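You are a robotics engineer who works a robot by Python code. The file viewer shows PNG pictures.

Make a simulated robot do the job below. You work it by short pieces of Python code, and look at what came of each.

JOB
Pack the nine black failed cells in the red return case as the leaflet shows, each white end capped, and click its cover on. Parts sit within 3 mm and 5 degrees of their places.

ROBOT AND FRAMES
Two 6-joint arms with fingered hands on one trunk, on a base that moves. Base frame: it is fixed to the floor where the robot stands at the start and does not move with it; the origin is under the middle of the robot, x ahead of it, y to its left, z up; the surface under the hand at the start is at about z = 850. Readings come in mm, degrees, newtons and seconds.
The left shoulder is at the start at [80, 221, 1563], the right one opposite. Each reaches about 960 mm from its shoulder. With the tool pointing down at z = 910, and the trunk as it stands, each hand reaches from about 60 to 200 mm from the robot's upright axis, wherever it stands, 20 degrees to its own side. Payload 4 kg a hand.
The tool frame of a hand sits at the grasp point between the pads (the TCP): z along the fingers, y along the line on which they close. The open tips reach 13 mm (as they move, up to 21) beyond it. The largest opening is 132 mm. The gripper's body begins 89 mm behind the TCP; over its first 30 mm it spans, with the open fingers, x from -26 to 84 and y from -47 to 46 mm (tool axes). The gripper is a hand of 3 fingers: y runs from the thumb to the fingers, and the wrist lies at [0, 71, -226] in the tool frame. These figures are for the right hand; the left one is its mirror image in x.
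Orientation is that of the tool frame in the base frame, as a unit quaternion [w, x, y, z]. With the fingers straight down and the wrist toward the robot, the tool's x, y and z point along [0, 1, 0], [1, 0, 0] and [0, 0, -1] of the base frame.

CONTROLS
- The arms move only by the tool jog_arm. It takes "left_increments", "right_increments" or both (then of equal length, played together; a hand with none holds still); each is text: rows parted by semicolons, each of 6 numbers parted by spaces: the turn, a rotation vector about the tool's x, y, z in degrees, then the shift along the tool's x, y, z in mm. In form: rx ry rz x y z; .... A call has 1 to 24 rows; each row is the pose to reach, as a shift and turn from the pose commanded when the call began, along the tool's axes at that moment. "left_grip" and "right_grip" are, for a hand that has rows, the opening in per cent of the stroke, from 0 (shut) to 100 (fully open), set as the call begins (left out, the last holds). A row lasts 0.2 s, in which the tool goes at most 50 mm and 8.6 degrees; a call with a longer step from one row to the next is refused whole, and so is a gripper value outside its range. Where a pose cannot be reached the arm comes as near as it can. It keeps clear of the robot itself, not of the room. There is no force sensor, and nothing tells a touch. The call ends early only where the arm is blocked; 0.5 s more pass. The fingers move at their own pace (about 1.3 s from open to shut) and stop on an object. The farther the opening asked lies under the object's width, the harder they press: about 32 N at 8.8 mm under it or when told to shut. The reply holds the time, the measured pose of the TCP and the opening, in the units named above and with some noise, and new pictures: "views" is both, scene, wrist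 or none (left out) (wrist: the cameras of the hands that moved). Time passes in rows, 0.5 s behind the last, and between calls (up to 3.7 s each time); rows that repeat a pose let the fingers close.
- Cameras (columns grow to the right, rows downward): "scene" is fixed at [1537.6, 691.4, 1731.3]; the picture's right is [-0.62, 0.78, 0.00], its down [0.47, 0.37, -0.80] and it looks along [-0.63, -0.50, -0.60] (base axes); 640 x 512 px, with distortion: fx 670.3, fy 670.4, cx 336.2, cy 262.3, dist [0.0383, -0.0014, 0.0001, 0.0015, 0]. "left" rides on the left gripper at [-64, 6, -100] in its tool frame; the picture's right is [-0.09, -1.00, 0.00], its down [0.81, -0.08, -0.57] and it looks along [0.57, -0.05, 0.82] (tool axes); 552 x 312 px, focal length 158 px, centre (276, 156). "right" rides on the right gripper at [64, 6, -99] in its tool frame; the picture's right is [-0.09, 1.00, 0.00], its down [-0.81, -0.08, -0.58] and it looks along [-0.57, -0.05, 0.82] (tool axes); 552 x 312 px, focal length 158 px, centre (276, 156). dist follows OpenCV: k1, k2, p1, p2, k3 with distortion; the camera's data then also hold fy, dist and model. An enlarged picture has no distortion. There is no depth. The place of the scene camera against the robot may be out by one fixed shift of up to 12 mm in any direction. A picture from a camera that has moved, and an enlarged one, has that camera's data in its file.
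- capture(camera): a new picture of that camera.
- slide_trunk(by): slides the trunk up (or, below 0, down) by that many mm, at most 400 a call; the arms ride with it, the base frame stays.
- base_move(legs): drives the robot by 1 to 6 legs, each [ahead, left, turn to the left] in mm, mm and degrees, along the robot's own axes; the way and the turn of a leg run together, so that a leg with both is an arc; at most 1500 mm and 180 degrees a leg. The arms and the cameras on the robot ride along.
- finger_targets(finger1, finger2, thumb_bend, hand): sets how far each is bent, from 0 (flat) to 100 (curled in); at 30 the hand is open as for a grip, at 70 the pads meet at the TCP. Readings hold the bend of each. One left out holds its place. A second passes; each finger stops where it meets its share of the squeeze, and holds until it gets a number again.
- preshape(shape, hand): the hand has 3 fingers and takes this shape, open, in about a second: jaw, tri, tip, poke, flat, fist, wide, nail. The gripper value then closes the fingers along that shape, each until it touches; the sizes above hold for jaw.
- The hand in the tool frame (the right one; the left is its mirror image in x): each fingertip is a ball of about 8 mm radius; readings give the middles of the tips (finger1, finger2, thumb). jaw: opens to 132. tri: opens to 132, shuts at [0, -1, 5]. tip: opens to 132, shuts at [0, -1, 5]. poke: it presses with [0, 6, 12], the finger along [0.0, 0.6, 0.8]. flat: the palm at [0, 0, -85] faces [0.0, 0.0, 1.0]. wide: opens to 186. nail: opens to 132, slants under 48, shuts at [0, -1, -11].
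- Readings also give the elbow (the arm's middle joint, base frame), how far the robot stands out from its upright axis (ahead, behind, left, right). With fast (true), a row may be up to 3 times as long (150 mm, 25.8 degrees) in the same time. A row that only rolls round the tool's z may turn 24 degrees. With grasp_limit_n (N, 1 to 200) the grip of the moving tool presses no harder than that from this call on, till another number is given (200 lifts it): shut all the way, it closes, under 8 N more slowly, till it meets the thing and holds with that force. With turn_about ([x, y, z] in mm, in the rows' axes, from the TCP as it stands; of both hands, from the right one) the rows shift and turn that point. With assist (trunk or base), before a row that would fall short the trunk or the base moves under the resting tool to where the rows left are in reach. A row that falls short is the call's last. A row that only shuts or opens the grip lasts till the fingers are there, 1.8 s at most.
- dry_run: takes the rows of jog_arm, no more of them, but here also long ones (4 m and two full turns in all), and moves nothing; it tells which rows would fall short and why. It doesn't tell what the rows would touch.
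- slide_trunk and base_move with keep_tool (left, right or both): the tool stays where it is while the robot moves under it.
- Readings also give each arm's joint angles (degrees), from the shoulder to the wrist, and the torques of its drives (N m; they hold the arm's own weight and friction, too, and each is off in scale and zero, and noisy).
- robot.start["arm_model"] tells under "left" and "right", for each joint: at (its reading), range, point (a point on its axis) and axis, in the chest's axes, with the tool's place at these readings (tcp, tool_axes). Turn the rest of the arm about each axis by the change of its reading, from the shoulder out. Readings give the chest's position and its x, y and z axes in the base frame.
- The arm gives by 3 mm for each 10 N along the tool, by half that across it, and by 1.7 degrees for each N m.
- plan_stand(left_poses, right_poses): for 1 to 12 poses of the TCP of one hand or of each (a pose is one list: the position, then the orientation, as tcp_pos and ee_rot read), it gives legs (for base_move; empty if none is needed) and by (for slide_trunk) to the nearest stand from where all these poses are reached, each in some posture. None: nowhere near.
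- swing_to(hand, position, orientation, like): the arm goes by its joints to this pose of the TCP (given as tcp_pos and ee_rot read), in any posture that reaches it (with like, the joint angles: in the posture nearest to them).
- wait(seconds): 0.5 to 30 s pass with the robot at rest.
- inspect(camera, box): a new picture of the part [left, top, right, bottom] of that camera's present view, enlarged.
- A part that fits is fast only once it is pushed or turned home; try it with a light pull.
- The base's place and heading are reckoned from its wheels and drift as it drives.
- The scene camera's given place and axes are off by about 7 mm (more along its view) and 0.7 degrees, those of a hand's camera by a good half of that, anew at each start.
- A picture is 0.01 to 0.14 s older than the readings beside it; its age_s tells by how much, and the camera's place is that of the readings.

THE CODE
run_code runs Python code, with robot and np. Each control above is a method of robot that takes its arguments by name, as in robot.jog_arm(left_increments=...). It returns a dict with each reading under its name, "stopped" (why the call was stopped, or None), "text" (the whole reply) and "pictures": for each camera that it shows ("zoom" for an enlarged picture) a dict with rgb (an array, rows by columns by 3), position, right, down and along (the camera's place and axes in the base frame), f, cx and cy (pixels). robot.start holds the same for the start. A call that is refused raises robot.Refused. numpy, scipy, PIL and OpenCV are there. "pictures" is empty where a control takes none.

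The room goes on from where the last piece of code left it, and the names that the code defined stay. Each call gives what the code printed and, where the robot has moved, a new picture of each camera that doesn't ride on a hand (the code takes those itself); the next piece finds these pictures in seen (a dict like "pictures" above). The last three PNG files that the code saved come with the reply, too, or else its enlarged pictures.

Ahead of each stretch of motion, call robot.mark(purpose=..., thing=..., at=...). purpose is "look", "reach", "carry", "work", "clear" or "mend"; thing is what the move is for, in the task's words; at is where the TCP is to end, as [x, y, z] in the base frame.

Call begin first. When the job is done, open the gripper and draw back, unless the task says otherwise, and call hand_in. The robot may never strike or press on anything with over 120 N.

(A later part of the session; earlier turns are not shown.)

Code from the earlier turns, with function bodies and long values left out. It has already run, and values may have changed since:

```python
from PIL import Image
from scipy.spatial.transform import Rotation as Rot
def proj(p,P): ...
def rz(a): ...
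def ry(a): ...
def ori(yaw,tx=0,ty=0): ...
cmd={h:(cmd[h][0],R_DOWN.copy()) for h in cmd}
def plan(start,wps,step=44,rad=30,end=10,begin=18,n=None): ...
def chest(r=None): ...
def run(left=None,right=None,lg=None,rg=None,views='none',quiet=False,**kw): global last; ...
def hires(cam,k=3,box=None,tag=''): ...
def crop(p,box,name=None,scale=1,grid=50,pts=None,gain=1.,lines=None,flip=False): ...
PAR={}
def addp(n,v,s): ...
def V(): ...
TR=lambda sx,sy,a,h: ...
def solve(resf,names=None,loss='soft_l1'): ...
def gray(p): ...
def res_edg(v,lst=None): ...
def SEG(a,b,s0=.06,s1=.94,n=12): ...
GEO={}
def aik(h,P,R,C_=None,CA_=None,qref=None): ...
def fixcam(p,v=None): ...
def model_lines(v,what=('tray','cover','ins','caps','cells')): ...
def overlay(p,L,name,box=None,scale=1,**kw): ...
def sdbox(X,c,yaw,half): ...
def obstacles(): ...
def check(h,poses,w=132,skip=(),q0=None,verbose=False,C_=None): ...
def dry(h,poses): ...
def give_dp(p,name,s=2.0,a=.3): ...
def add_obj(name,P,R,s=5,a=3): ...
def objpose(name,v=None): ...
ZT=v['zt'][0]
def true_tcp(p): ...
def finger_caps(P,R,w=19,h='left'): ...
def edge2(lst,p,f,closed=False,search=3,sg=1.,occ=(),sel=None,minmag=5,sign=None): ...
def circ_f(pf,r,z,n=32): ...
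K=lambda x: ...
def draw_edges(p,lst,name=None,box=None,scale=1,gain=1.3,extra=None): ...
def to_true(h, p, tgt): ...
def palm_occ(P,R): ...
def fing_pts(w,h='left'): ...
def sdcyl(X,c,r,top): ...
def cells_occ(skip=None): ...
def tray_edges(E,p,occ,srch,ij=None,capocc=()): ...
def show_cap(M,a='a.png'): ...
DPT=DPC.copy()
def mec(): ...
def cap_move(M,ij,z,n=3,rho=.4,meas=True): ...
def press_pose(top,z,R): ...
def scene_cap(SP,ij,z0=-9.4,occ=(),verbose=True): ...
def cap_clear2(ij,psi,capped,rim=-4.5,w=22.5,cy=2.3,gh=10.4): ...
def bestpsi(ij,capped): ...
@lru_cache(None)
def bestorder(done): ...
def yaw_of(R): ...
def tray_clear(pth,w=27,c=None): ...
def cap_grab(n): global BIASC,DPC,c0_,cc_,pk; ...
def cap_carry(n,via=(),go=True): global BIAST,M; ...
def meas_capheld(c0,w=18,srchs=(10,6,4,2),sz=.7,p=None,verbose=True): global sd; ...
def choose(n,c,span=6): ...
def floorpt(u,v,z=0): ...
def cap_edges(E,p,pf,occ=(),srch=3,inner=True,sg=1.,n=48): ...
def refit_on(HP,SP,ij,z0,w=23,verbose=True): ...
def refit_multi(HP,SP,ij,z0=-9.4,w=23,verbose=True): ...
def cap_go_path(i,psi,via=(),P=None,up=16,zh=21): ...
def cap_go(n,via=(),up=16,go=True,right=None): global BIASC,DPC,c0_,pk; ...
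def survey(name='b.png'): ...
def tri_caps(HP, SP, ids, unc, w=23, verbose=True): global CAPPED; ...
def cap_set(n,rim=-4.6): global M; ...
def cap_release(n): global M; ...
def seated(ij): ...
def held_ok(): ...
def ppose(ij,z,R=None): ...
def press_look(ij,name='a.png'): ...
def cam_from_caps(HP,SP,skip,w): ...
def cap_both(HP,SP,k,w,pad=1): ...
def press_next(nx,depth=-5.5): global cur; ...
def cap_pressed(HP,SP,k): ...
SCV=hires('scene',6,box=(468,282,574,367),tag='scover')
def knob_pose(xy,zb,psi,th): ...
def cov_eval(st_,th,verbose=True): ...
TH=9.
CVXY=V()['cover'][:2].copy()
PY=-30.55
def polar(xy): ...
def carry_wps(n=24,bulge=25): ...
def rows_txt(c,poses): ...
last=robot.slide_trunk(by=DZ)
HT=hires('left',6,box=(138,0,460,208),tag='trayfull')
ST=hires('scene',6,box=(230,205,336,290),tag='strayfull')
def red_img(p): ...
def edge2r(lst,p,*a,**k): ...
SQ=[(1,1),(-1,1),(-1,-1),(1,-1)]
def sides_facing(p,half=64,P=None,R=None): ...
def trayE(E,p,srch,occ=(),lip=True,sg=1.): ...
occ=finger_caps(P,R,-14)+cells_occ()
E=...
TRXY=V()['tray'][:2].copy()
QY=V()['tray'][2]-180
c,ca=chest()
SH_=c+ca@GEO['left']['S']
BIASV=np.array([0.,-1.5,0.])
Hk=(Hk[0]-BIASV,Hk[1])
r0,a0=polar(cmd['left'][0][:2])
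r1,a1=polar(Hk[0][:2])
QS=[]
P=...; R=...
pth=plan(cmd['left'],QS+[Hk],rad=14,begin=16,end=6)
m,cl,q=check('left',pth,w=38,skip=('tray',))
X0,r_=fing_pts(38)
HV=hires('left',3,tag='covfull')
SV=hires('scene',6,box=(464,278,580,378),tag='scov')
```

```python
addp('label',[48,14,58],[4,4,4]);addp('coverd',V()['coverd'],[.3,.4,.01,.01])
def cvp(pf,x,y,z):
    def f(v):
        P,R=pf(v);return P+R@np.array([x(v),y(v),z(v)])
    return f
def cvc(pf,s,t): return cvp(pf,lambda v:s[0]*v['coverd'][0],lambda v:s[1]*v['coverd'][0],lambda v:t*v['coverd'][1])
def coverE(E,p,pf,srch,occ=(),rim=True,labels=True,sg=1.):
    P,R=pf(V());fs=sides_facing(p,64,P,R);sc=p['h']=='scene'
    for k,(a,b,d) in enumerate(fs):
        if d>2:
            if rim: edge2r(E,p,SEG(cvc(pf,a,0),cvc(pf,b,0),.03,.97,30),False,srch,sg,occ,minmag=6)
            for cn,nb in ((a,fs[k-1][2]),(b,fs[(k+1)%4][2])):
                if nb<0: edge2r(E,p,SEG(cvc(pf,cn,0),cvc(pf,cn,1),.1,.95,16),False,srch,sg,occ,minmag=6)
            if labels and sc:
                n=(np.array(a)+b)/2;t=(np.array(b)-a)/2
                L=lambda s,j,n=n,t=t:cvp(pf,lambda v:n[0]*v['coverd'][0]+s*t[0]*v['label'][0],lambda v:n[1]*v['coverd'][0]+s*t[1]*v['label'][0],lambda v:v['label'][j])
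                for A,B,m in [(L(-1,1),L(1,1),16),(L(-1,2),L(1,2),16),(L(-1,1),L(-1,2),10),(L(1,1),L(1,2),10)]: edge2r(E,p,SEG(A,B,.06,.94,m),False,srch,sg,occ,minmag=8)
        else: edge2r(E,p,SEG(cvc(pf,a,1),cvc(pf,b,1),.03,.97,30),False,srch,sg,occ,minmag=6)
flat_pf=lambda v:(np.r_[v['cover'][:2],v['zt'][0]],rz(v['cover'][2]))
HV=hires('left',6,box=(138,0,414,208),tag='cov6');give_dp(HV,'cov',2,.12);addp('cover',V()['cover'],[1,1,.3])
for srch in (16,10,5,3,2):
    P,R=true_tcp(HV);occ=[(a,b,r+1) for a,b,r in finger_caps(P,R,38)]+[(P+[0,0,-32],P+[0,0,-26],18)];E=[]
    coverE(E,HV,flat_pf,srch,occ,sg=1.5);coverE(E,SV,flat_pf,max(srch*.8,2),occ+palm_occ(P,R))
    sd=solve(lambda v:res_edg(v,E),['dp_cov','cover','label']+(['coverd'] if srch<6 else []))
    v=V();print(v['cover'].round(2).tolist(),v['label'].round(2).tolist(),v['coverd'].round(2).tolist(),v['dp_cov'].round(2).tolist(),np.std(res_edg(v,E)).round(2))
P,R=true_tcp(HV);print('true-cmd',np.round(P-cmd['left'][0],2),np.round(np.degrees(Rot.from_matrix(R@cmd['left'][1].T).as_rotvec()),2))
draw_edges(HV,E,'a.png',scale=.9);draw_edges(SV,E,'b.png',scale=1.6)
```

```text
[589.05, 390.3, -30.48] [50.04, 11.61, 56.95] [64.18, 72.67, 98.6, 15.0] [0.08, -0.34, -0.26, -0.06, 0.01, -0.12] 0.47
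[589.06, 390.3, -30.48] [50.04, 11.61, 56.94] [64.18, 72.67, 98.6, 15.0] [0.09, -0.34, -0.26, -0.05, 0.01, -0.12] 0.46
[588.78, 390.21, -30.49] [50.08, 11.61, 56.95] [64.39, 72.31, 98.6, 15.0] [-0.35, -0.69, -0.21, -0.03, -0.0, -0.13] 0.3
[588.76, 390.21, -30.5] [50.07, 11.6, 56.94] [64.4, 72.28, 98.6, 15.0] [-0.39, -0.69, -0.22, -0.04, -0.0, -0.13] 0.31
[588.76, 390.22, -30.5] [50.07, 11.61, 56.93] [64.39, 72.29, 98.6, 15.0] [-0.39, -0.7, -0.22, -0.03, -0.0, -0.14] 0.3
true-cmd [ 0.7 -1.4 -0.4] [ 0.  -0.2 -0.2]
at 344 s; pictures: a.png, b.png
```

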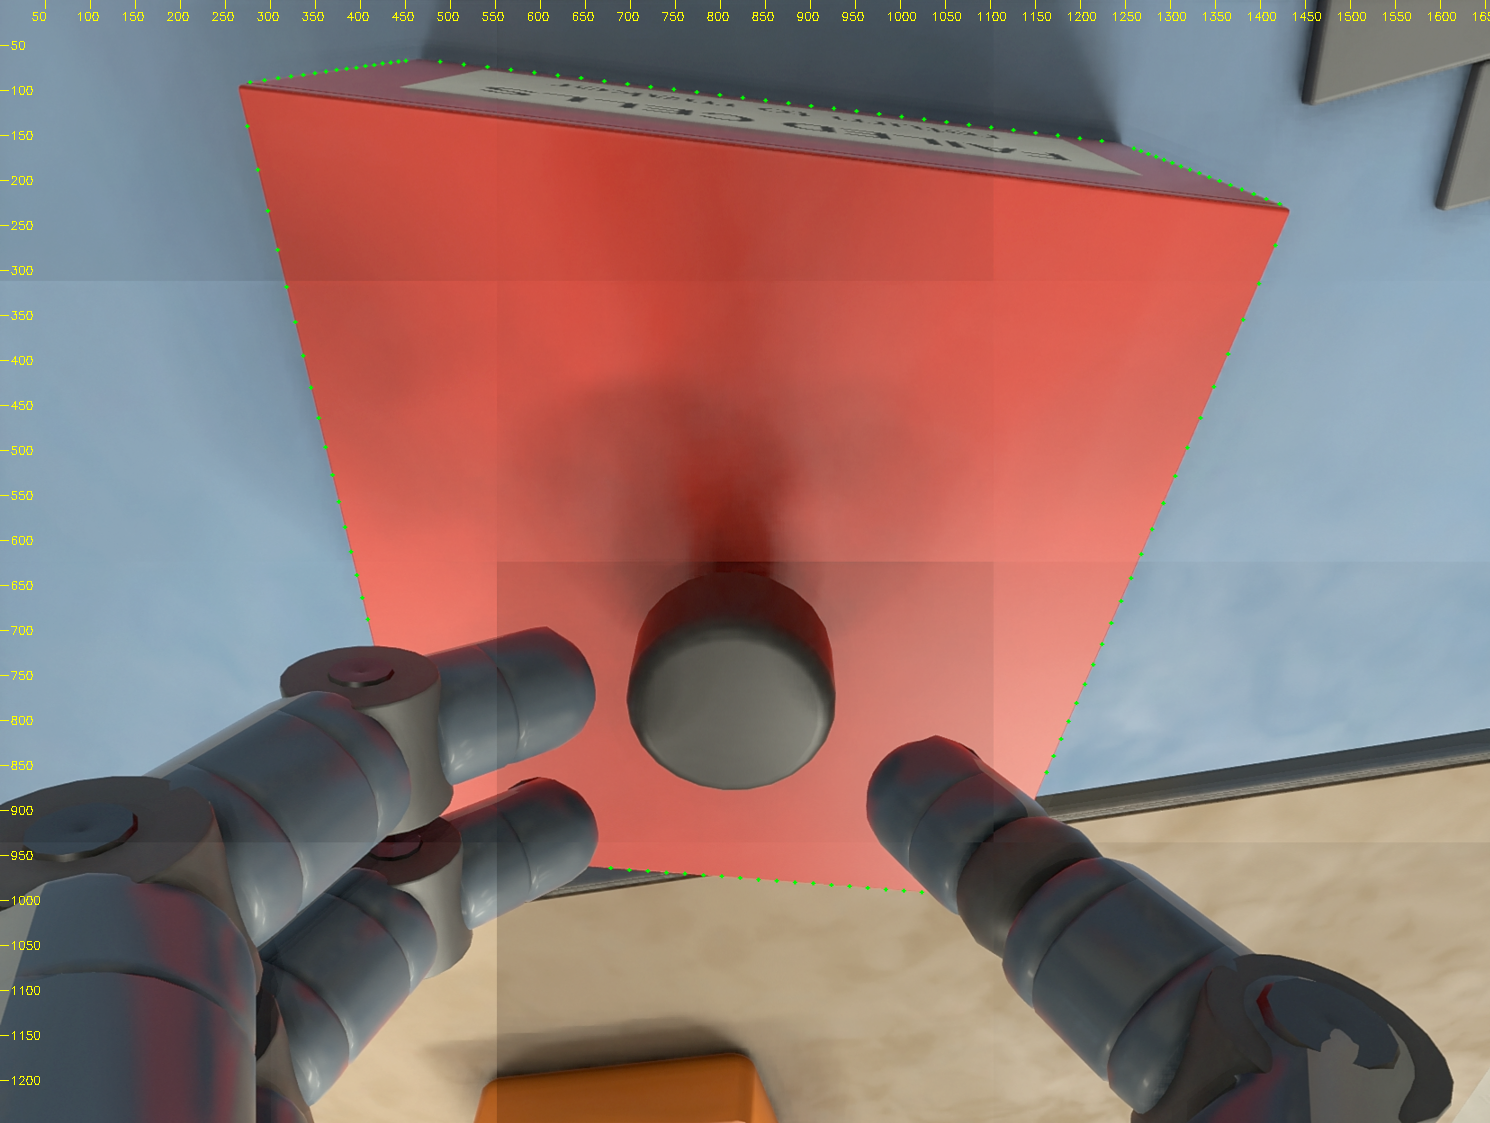

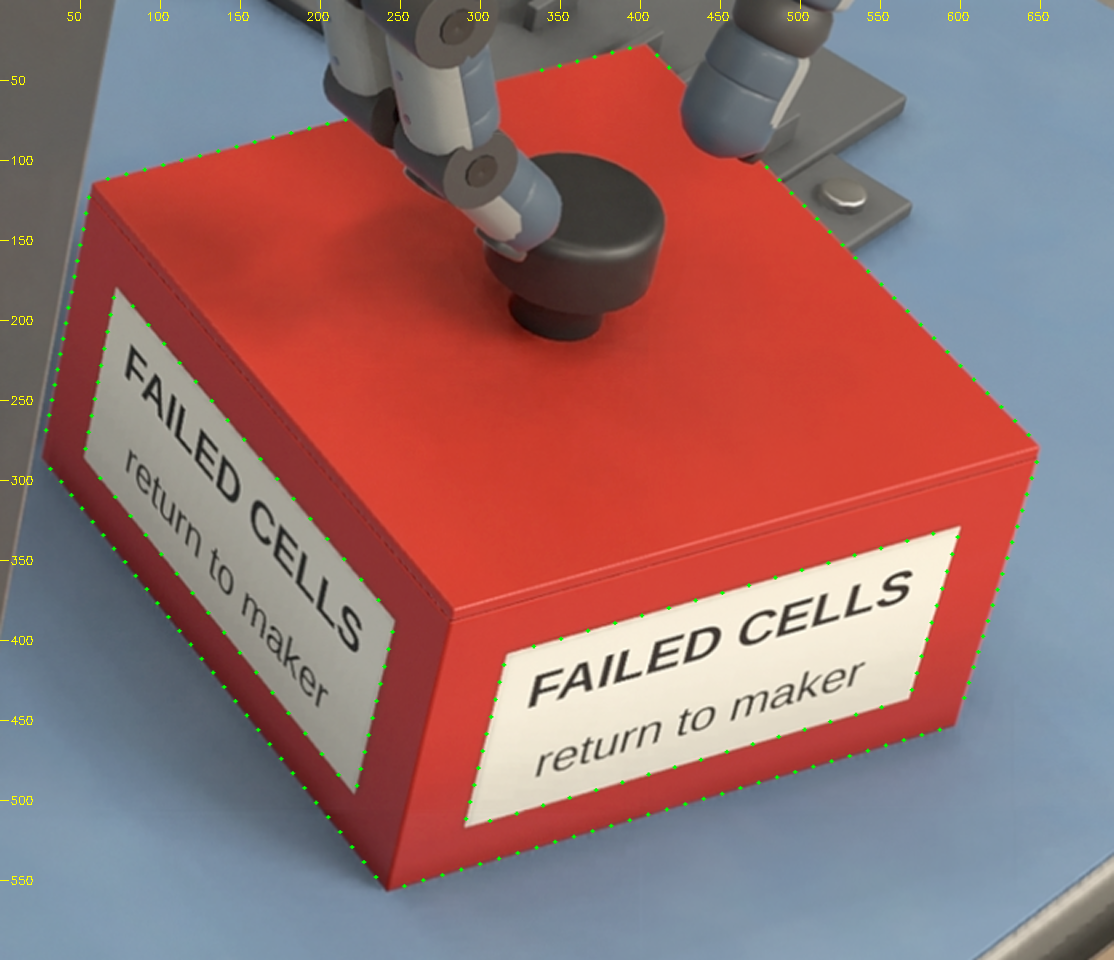

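```python
v=V();CVXY=v['cover'][:2].copy();PY=v['cover'][2];PAR['coverd'][2]=PAR['coverd'][0].copy()
cir=lambda p,r,z:proj(fixcam(p),circ_f(flat_pf,K(r),K(z),40)(v))
Image.fromarray(np.hstack([crop(SCV,(260,50,410,210),None,scale=5,gain=1.6,lines=[cir(SCV,15,86),cir(SCV,15,96.4),cir(SCV,13,98.4),cir(SCV,8,72.4)]),crop(HV,(680,610,950,898),None,scale=800/288,gain=1.5,lines=[cir(HV,15,86),cir(HV,15,96.4),cir(HV,13,98.4)])[:800]])).save('a.png')
```

```text
at 344 s; pictures: a.png
```

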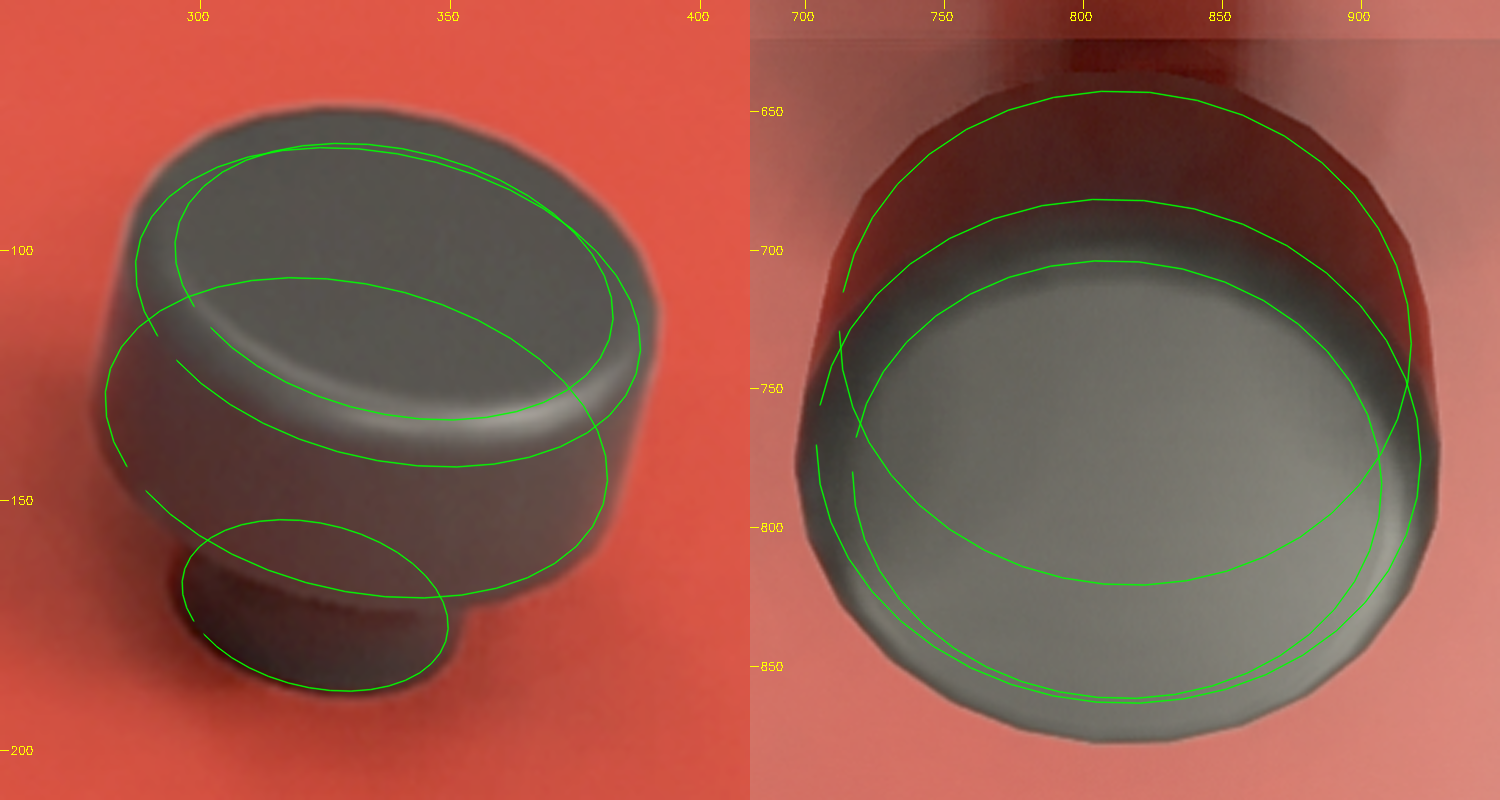

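```python
KZ=92.6;KT=np.array([0,2.05,4.75]);PAR['coverd'][0][2:]=[100.3,16]
G=knob_pose(CVXY,0,PY,TH);T=to_true('left',HV,G);e=true_tcp(HV)[0]-cmd['left'][0];T=(T[0]+.4*(e-np.array([0,-1.2,0])),T[1])
run(left=[(T[0]+[0,0,z],T[1]) for z in (16,8,3,0)],quiet=True)
def meas_cover_flat(w):
    HV=hires('left',6,box=(138,0,414,208),tag='cov6');give_dp(HV,'cov',2,.12)
    for srch in (16,6,3):
        P,R=true_tcp(HV);occ=[(a,b,r+1) for a,b,r in finger_caps(P,R,w)]+[(P+[0,0,-9],P+[0,0,-2],19)];E=[]
        coverE(E,HV,flat_pf,srch,occ,sg=1.5);solve(lambda v:res_edg(v,E),['dp_cov'])
    P,R=true_tcp(HV);Pc,Rc=flat_pf(V());print('knob in tool',np.round(R.T@(Pc+[0,0,KZ]-P),2).tolist(),'res %.2f'%np.std(res_edg(V(),E)),'true-cmd',np.round(P-cmd['left'][0],1).tolist())
    return (R.T@(Pc-P),R.T@Rc),HV,E
cv0,HV,E=meas_cover_flat(38);kk=cv0[0]+cv0[1][:,2]*KZ
def cov_pf(v): return objpose('covo',v)
def meas_cover_held(c0,w=27,name='a.png'):
    HV=hires('left',6,box=(138,0,414,208),tag='covh');give_dp(HV,'held',.01,.01);P,R=true_tcp(HV)
    add_obj('covo',P+R@c0[0],R@c0[1],4,3)
    for srch in (30,14,6,3,2):
        occ=[(a,b,r+1) for a,b,r in finger_caps(P,R,w)]+[(P+[0,0,-9],P+[0,0,-2],19)];E=[]
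        coverE(E,HV,cov_pf,srch,occ,sg=1.5);sd=solve(lambda v:res_edg(v,E),['covo'])
    Pc,Rc=objpose('covo');c=(R.T@(Pc-P),R.T@Rc)
    print('held: knob in tool',np.round(c[0]+c[1][:,2]*KZ,2).tolist(),'turn vs grip',np.round(np.degrees(Rot.from_matrix(c[1]@cv0[1].T).as_rotvec()),2).tolist(),'rim centre height %.1f'%(Pc[2]-ZT),'res %.2f n %d'%(np.std(res_edg(V(),E)),len(res_edg(V(),E))),np.round(sd['covo'],2).tolist())
    if name: draw_edges(HV,E,name,scale=.8)
    return c
if np.abs(kk-KT).max()<2.2:
    robot.mark(purpose='work',thing='cover',at=list(map(float,cmd['left'][0])))
    r=run(left=[cmd['left']],lg=0,grasp_limit_n=18,quiet=True);print('closed',r['left_grip_width'],r['left_fingertips'])
    cv=meas_cover_held(cv0)
```

```text
knob in tool [0.72, 1.98, 5.42] res 0.21 true-cmd [0.0, -2.1, 0.3]
closed 23.9 [[-12.0, 20.5, 5.0], [12.3, 18.9, 4.9], [0.1, -19.4, 4.6]]
held: knob in tool [0.57, 2.92, 5.16] turn vs grip [0.21, -0.01, 0.01] rim centre height -0.4 res 0.20 n 117 [0.1, 0.06, 0.05, 0.09, 0.15, 0.02]
at 346 s; pictures: scene, a.png
```

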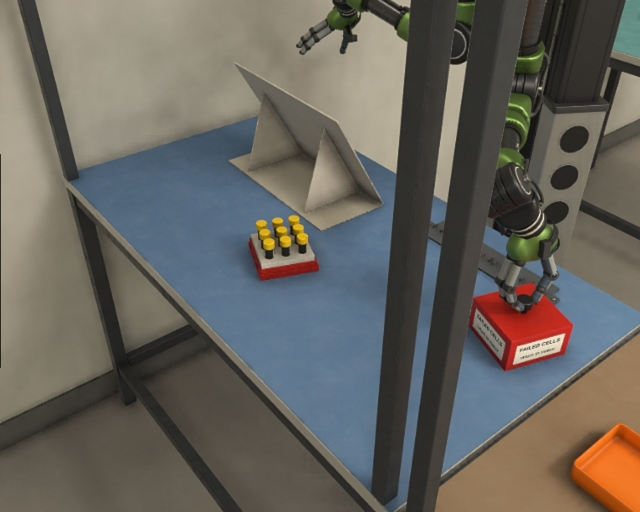

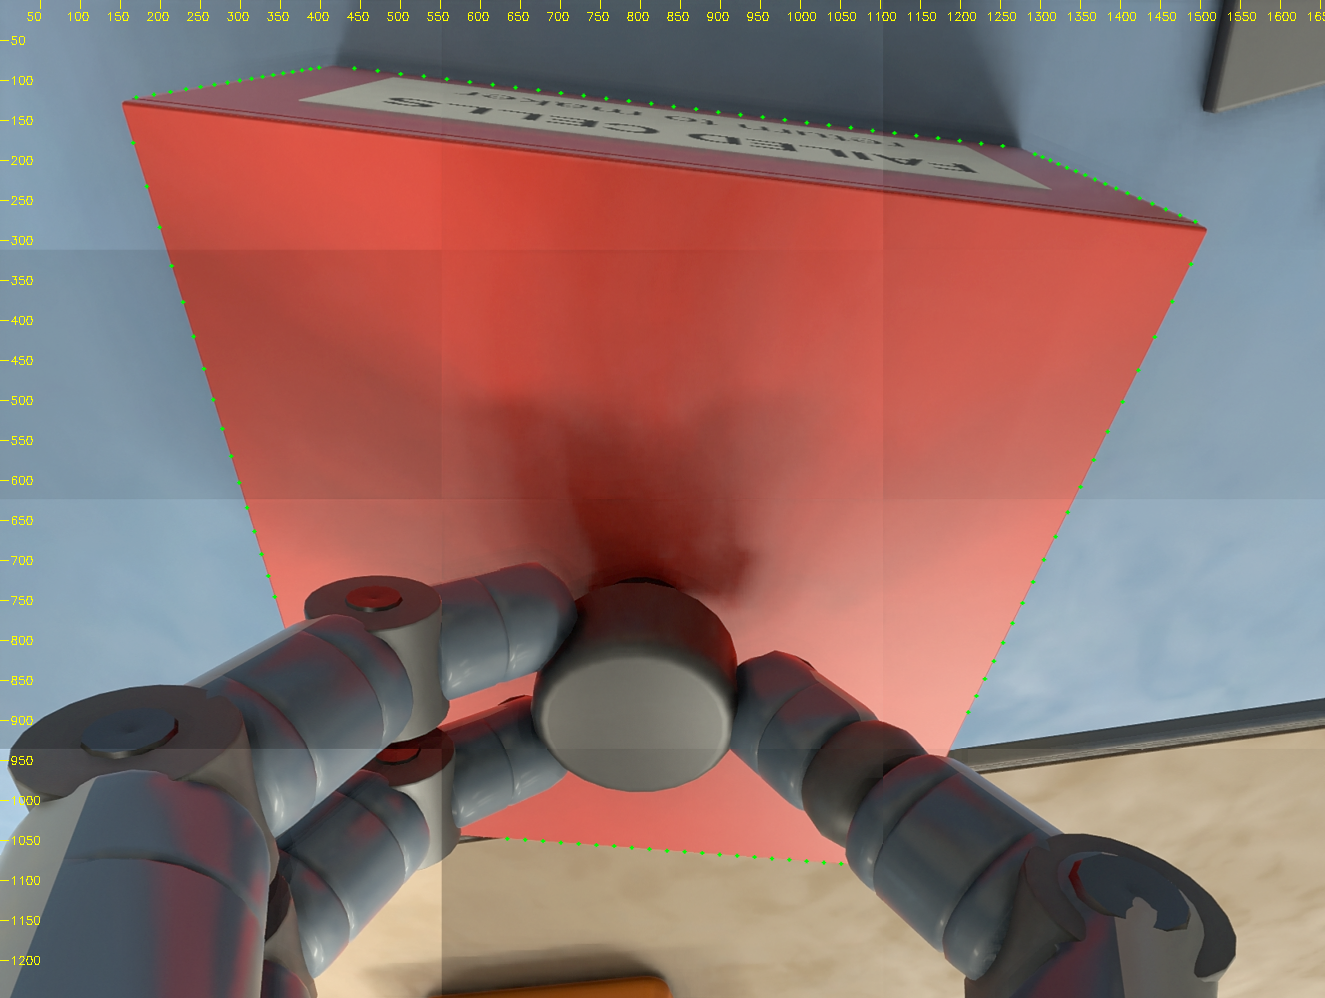

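```python
def cover_pose(c,xy,z,yaw):
    # tool pose with the cover level, rim centre at xy, z over the table
    R=rz(yaw)@c[1].T;return np.r_[xy,ZT+z]-R@c[0],R
robot.mark(purpose='carry',thing='cover',at=list(map(float,cover_pose(cv,TRXY,14,QY)[0])))
P0,R0_=cmd['left'];run(left=[(P0+[0,0,z],R0_) for z in (1.5,4.5,9.5,16)])
cv=meas_cover_held(cv)
def cover_carry(c):
    r0,a0=polar(CVXY);r1,a1=polar(TRXY);W=[]
    for s in np.linspace(0,1,25)[1:]:
        r=r0+(r1-r0)*s+8*np.sin(np.pi*s**.7);a=a0+(a1-a0)*s;z=16+(93-16)*min(1,s/.68)
        P,R=cover_pose(c,SH_[:2]+r*np.array([np.cos(np.radians(a)),np.sin(np.radians(a))]),z,PY+(QY-PY)*min(s/.985,1));W.append((P-np.array([0,-1.5-1.5*s,0]),R))
    return plan(cmd['left'],W,rad=10,begin=22,end=26,step=46)
pth=cover_carry(cv);CAPS_LEFT=[];m,cl,q=check('left',pth,w=26,skip=('tray','cover','knob'));print(np.round(q));dry('left',pth)
def cover_pts(c):
    t=np.linspace(-1,1,9)*64.4;X=np.array([[a,b*64.4,0] for a in t for b in (1,-1)]+[[b*64.4,a,0] for a in t for b in (1,-1)]);X=np.vstack([X,X+[0,0,72.4]]);return c[0]+X@c[1].T
Xc=cover_pts(cv);O=obstacles()
for k in ('tray','rack','gusset','post'): print(k,[round(sdbox(P+Xc@R.T,np.array(O[k][0]),O[k][1],np.array(O[k][2])).min()) for P,R in pth])
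```

```text
t 347.6 stopped None chest [202.1, 114.2, 1575.8] base [202.9, 116.1, -43.2]
left [585.5 391.3 963.3] err [-0.7 -0.6 -0.5] [ 0.1 -0.3 -0.3] w 23.5 q [68.8, -21.5, 0.0, 113.4, -38.6, -106.3, -59.2]
held: knob in tool [0.54, 2.86, 5.28] turn vs grip [1.0, -0.46, 0.09] rim centre height 15.2 res 0.20 n 117 [0.09, 0.06, 0.05, 0.08, 0.14, 0.02]
rows 24 margins [10, 13, 15, 17, 20, 22, 24, 27, 29, 30, 30, 30, 30, 30, 30, 30, 31, 31, 30, 25, 20, 15, 11, 9] maxdq 5
clear {}
[  -5.   -2.    0.  108.   -1.  -67. -163.]
every row is in reach
tray [334, 325, 314, 304, 294, 283, 272, 261, 246, 228, 207, 183, 157, 130, 103, 77, 51, 27, 16, 16, 16, 16, 16, 16]
rack [46, 64, 83, 103, 124, 146, 168, 191, 214, 228, 235, 242, 249, 256, 263, 269, 275, 280, 284, 288, 289, 286, 283, 281]
gusset [517, 510, 502, 494, 486, 477, 468, 458, 449, 439, 426, 406, 381, 355, 329, 302, 275, 249, 223, 197, 171, 146, 123, 98]
post [299, 278, 259, 246, 237, 234, 225, 206, 190, 183, 188, 204, 227, 246, 256, 267, 285, 309, 337, 370, 405, 443, 480, 510]
at 348 s; pictures: scene, a.png
```

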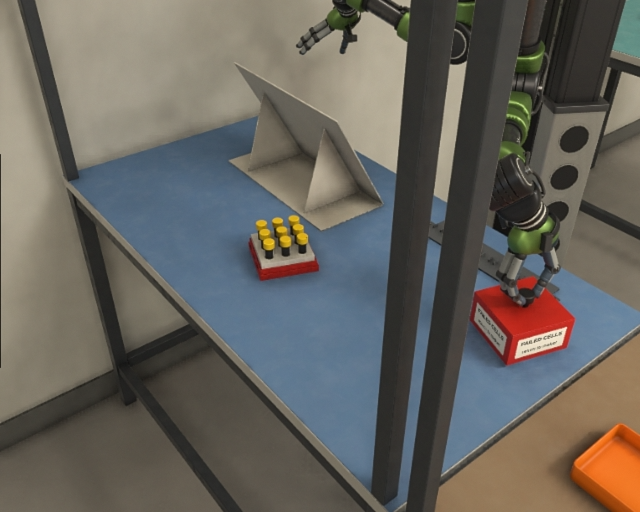

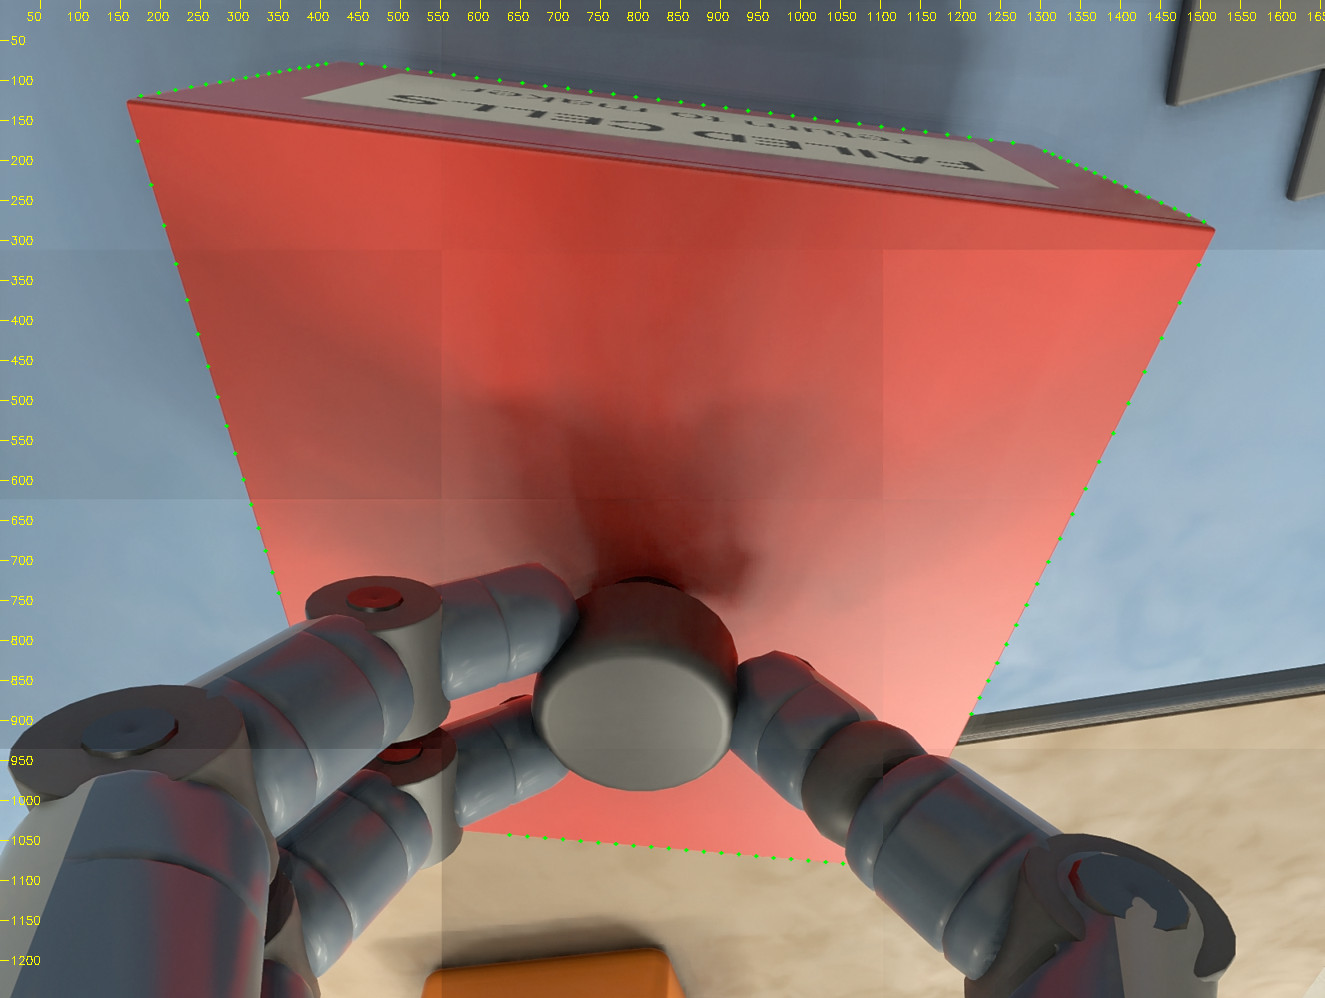

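```python
run(left=pth)
HV=hires('left',6,box=(138,0,414,208),tag='covput');SV=hires('scene',6,box=(230,165,336,290),tag='scovput')
Image.fromarray(np.hstack([crop(HV,(100,0,1600,750),None,scale=.8,gain=1.3),crop(SV,(0,0,636,750),None,scale=.8,gain=1.3)])).save('a.png')
```

```text
t 352.9 stopped None chest [202.6, 112.9, 1576.5] base [202.9, 116.1, -43.2]
left [ 680.6 -122.2 1040.3] err [-1.9 -2.5 -0.7] [ 0.3 -0.1 -0.1] w 22.3 q [-5.8, -2.2, 0.0, 109.5, -2.0, -67.5, -162.4]
at 353 s; pictures: scene, a.png
```

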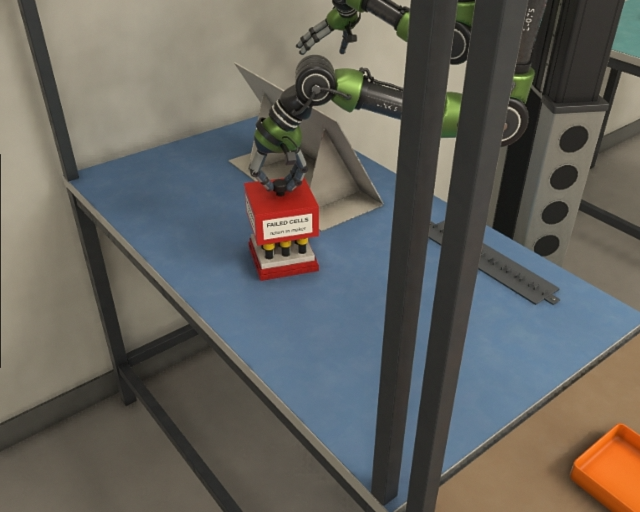

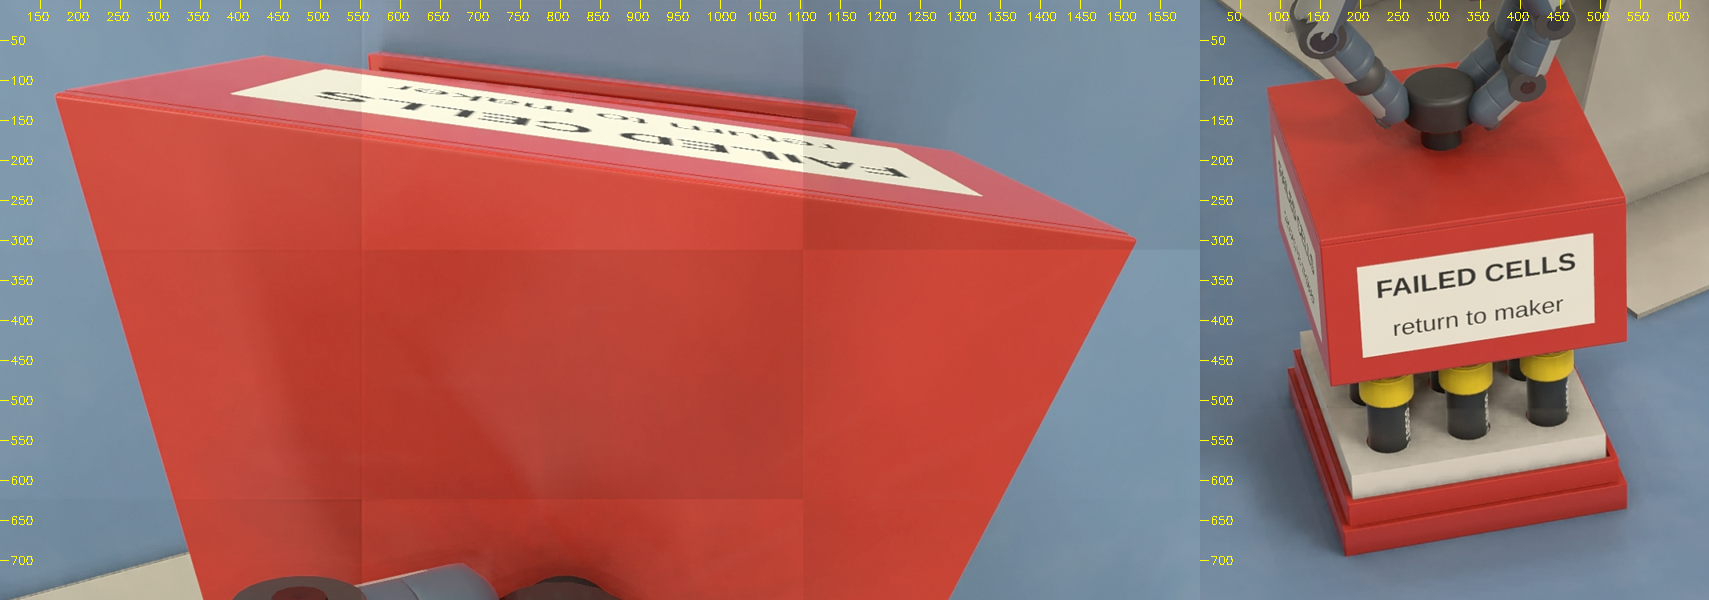

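```python
def hits_box(cam,X,P,R,lo,hi,tmax=.999,tmin=0):
    o=R.T@(cam-P);d=(X-cam)@R;d=np.where(np.abs(d)<1e-9,1e-9,d)
    t1=(np.array(lo)-o)/d;t2=(np.array(hi)-o)/d;tn=np.minimum(t1,t2).max(1);tf=np.maximum(t1,t2).min(1)
    return (tn<tf)&(tn<tmax)&(tf>tmin)
def filt(E,keepf):
    o=[]
    for p,f,idx,m,n,sg in E:
        k=keepf(p,f(V())[idx])
        if k.sum()>1: o.append((p,f,idx[k],m[k],n[k],sg))
    return o
def tray_hand(E,p,srch):
    fs=sides_facing(p)
    for k,(a,b,d) in enumerate(fs):
        if d>2:
            edge2r(E,p,SEG(TR(*a,0,None),TR(*b,0,None),.02,.98,40),False,srch,1.,(),minmag=8)
            for cn in (a,b): edge2r(E,p,SEG(TR(*cn,0,None),TR(*cn,0,3),.2,.8,6),False,srch,2.,(),minmag=8)
            for cn,nx in ((a,fs[k-1][0]),(b,fs[(k+1)%4][1])): edge2r(E,p,SEG(TR(*cn,0,3),TR(*nx,0,3),.005,.022,4),False,srch,1.,(),minmag=8)
def meas_cover(c,w=24,pics=None,srchs=(24,10,5,3,2),name='a.png',verbose=True,free=False):
    global sd
    HV,SV=pics or (hires('left',6,box=(138,0,414,208),tag='covput'),hires('scene',6,box=(230,165,336,290),tag='scovput'))
    give_dp(HV,'cov',1.2,.1);PAR['dp_cov'][0][:3]=DPT;PAR['dp_cov'][2][:3]=DPT;addp('tray',V()['tray'],[2,2,1] if free else [.4,.4,.3])
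    P,R=true_tcp(HV);add_obj('covo',P+R@c[0],R@c[1],4,3)
    for it,srch in enumerate(srchs):
        P,R=true_tcp(HV);Pc,Rc=objpose('covo');v=V();Tp=np.r_[v['tray'][:2],ZT];Tr=rz(v['tray'][2])
        occ=[(a,b,r+1.5) for a,b,r in finger_caps(P,R,w)]+[(Pc+Rc[:,2]*89,Pc+Rc[:,2]*97,19)];E=[];E2=[]
        coverE(E,HV,cov_pf,srch,occ,sg=1.5);coverE(E,SV,cov_pf,max(srch*.5,2),occ+palm_occ(P,R))
        E=filt(E,lambda p,X:~hits_box(fixcam(p)['position'],X,Tp,Tr,[-65.5,-65.5,0],[65.5,65.5,38],9,.99))
        tray_hand(E2,HV,min(srch,14));trayE(E2,SV,min(srch,4))
        E2=filt(E2,lambda p,X:~hits_box(fixcam(p)['position'],X,Pc,Rc,[-64.7,-64.7,-.8*(p['h']=='scene')],[64.7,64.7,72.5]));E+=E2
        sd=solve(lambda v:res_edg(v,E),['dp_cov','covo','tray'])
    v=V();P,R=true_tcp(HV);Pc,Rc=objpose('covo');Tr=rz(v['tray'][2]);off=Tr.T@(Pc-np.r_[v['tray'][:2],ZT]);rot=np.degrees(Rot.from_matrix(Tr.T@Rc@rz(180)).as_rotvec());c2=(R.T@(Pc-P),R.T@Rc);r_=res_edg(v,E)
    if verbose: print('rim vs tray',np.round(off,2).tolist(),'rot',np.round(rot,2).tolist(),'| knob in tool',np.round(c2[0]+c2[1][:,2]*KZ,2).tolist(),'turn',np.round(np.degrees(Rot.from_matrix(c2[1]@cv0[1].T).as_rotvec()),2).tolist(),'res %.2f n %d'%(np.std(r_),len(r_)),'sd',np.round(sd['covo'],2).tolist(),'true-cmd',np.round(P-cmd['left'][0],1).tolist(),'tray',v['tray'].round(2).tolist())
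    if name: Image.fromarray(np.hstack([draw_edges(HV,E,None,box=(100,0,1600,1125),scale=.8,gain=1.3),draw_edges(SV,E,None,box=(0,0,636,750),scale=1.2,gain=1.3)[:900]])).save(name)
    return dict(c=c2,off=off,rot=rot,P=Pc,R=Rc,tcp=(P,R),HV=HV,SV=SV,E=E)
MC=meas_cover(cv,pics=(HV,SV))
```

```text
rim vs tray [-0.06, 0.79, 91.83] rot [0.4, 0.45, -1.09] | knob in tool [0.66, 2.46, 5.91] turn [0.56, -0.55, 0.83] res 0.34 n 493 sd [0.11, 0.1, 0.16, 0.06, 0.08, 0.03] true-cmd [0.5, -2.8, -0.6] tray [679.42, -122.05, -34.56]
at 353 s; pictures: a.png
```

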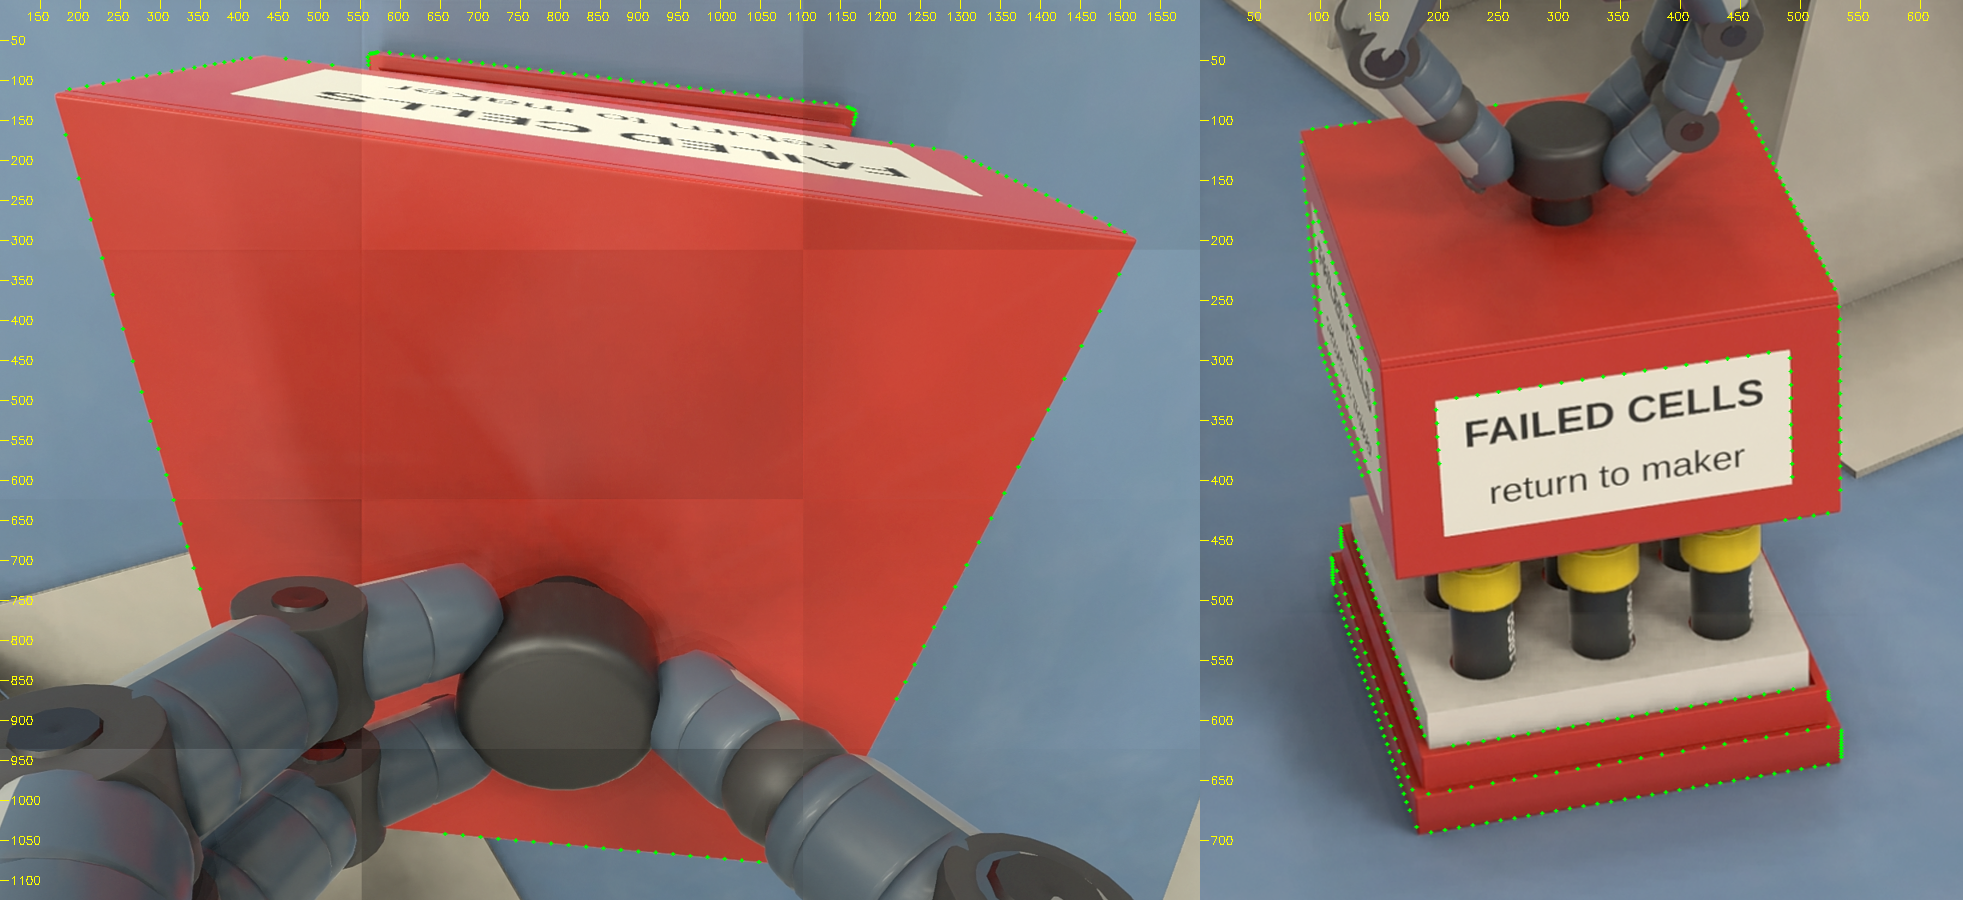

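```python
_filt=filt
def filt(E,keepf):
    Pc,Rc=objpose('covo')
    def k2(p,X):
        l=(X-Pc)@Rc;lab=(np.abs(l[:,:2]).min(1)<52)&(np.abs(np.abs(l[:,:2]).max(1)-V()['coverd'][0])<.01)&(l[:,2]>10)&(l[:,2]<58)
        return keepf(p,X)|lab
    return _filt(E,k2)
ERV=[np.array([.2,-3.,0.])]
def mev():
    w=.8**np.arange(len(ERV))[::-1];return (np.array(ERV)*w[:,None]).sum(0)/w.sum()
def cover_target(MC,z,rho=.35,rg=1.,dxy=(0,0)):
    v=V();P,R=MC['tcp'];e=P-cmd['left'][0];ERV.append(e);Tr=rz(v['tray'][2])
    dR=Rot.from_rotvec(Rot.from_matrix(Tr@rz(180)@MC['R'].T).as_rotvec()*rg).as_matrix()
    tgt=np.r_[v['tray'][:2],ZT+z]+Tr@np.r_[dxy,0];Pn=tgt+dR@(P-MC['P'])
    return cmd['left'][0]+(Pn-P)+(1-rho)*(e-mev()),dR@cmd['left'][1]
T=cover_target(MC,28.2);z0=cmd['left'][0][2]
rows=[(np.r_[T[0][:2],T[0][2]+dz],T[1]) for dz in (54,38,22,11,4.5,1.5,0)]
run(left=rows,quiet=True);print(last['stopped'],last['left_grip_width'])
MC=meas_cover(MC['c'])
```

```text
None 22.2
rim vs tray [1.01, -1.03, 28.59] rot [-0.37, -0.24, -0.15] | knob in tool [0.68, 2.44, 5.93] turn [0.53, -0.65, 0.91] res 0.31 n 425 sd [0.1, 0.09, 0.13, 0.06, 0.09, 0.04] true-cmd [0.6, -3.5, 0.0] tray [679.29, -122.12, -34.52]
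at 355 s; pictures: scene, a.png
```

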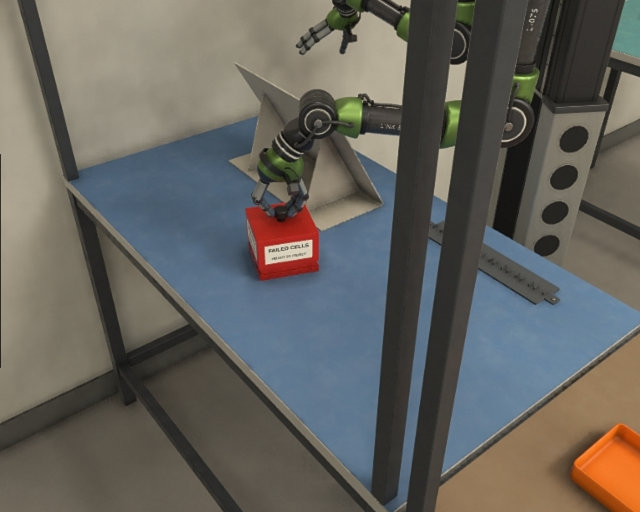

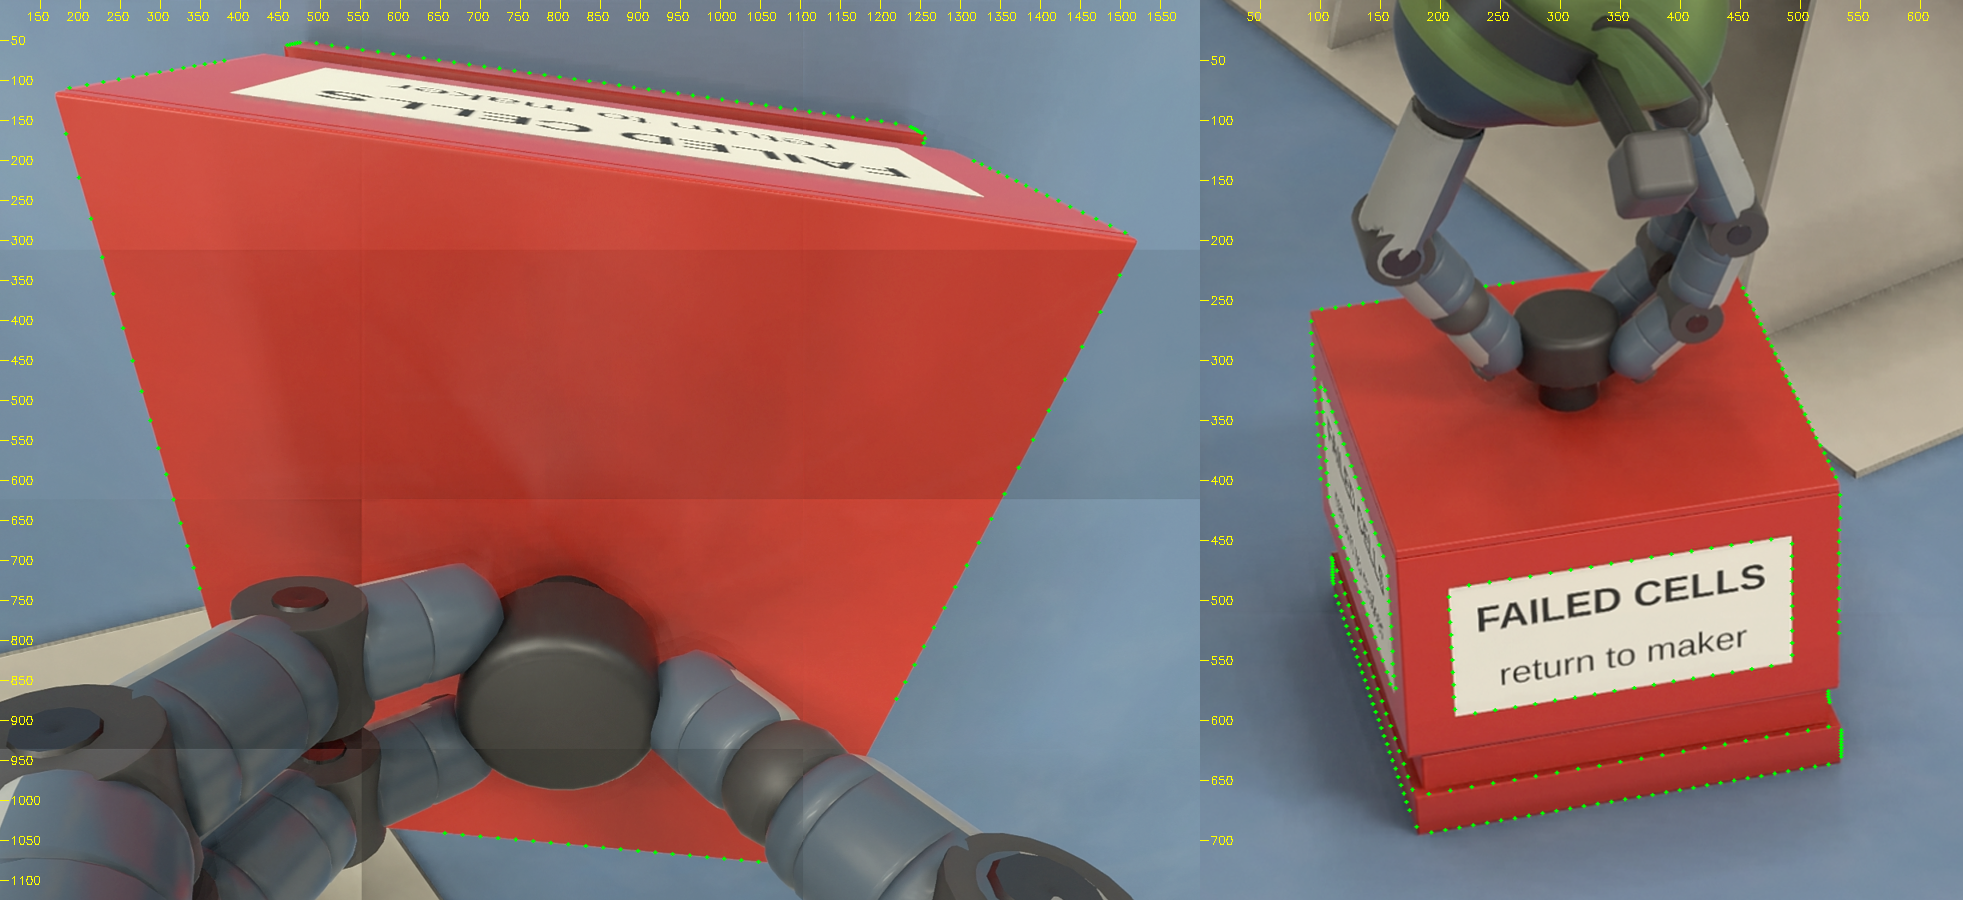

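```python
def cover_step(MC,z,g=.72,n=3,dxy=(0,0),gr=.6):
    v=V();P,R=MC['tcp'];Tr=rz(v['tray'][2]);e=P-cmd['left'][0];ERV.append(e)
    dR=Rot.from_rotvec(Rot.from_matrix(Tr@rz(180)@MC['R'].T).as_rotvec()*gr).as_matrix()
    d=Tr@np.r_[np.array(dxy)-g*MC['off'][:2],z-MC['off'][2]];a=P-MC['P'];T=(cmd['left'][0]+d+dR@a-a,dR@cmd['left'][1]);z0=cmd['left'][0][2]
    rows=[(np.r_[T[0][:2],z0+(T[0][2]-z0)*s],T[1]) for s in np.arange(1,n+1)/n]
    run(left=rows,quiet=True);print(last['stopped'],last['left_grip_width'])
    return meas_cover(MC['c'])
MC=cover_step(MC,23.6,n=4)
```

```text
None 22.2
rim vs tray [-0.2, -0.45, 23.55] rot [0.67, -0.05, -0.01] | knob in tool [0.67, 2.35, 5.92] turn [0.47, -1.32, 0.98] res 0.29 n 413 sd [0.1, 0.09, 0.13, 0.06, 0.09, 0.04] true-cmd [-0.7, -4.5, -0.1] tray [679.3, -122.14, -34.55]
at 356 s; pictures: scene, a.png
```

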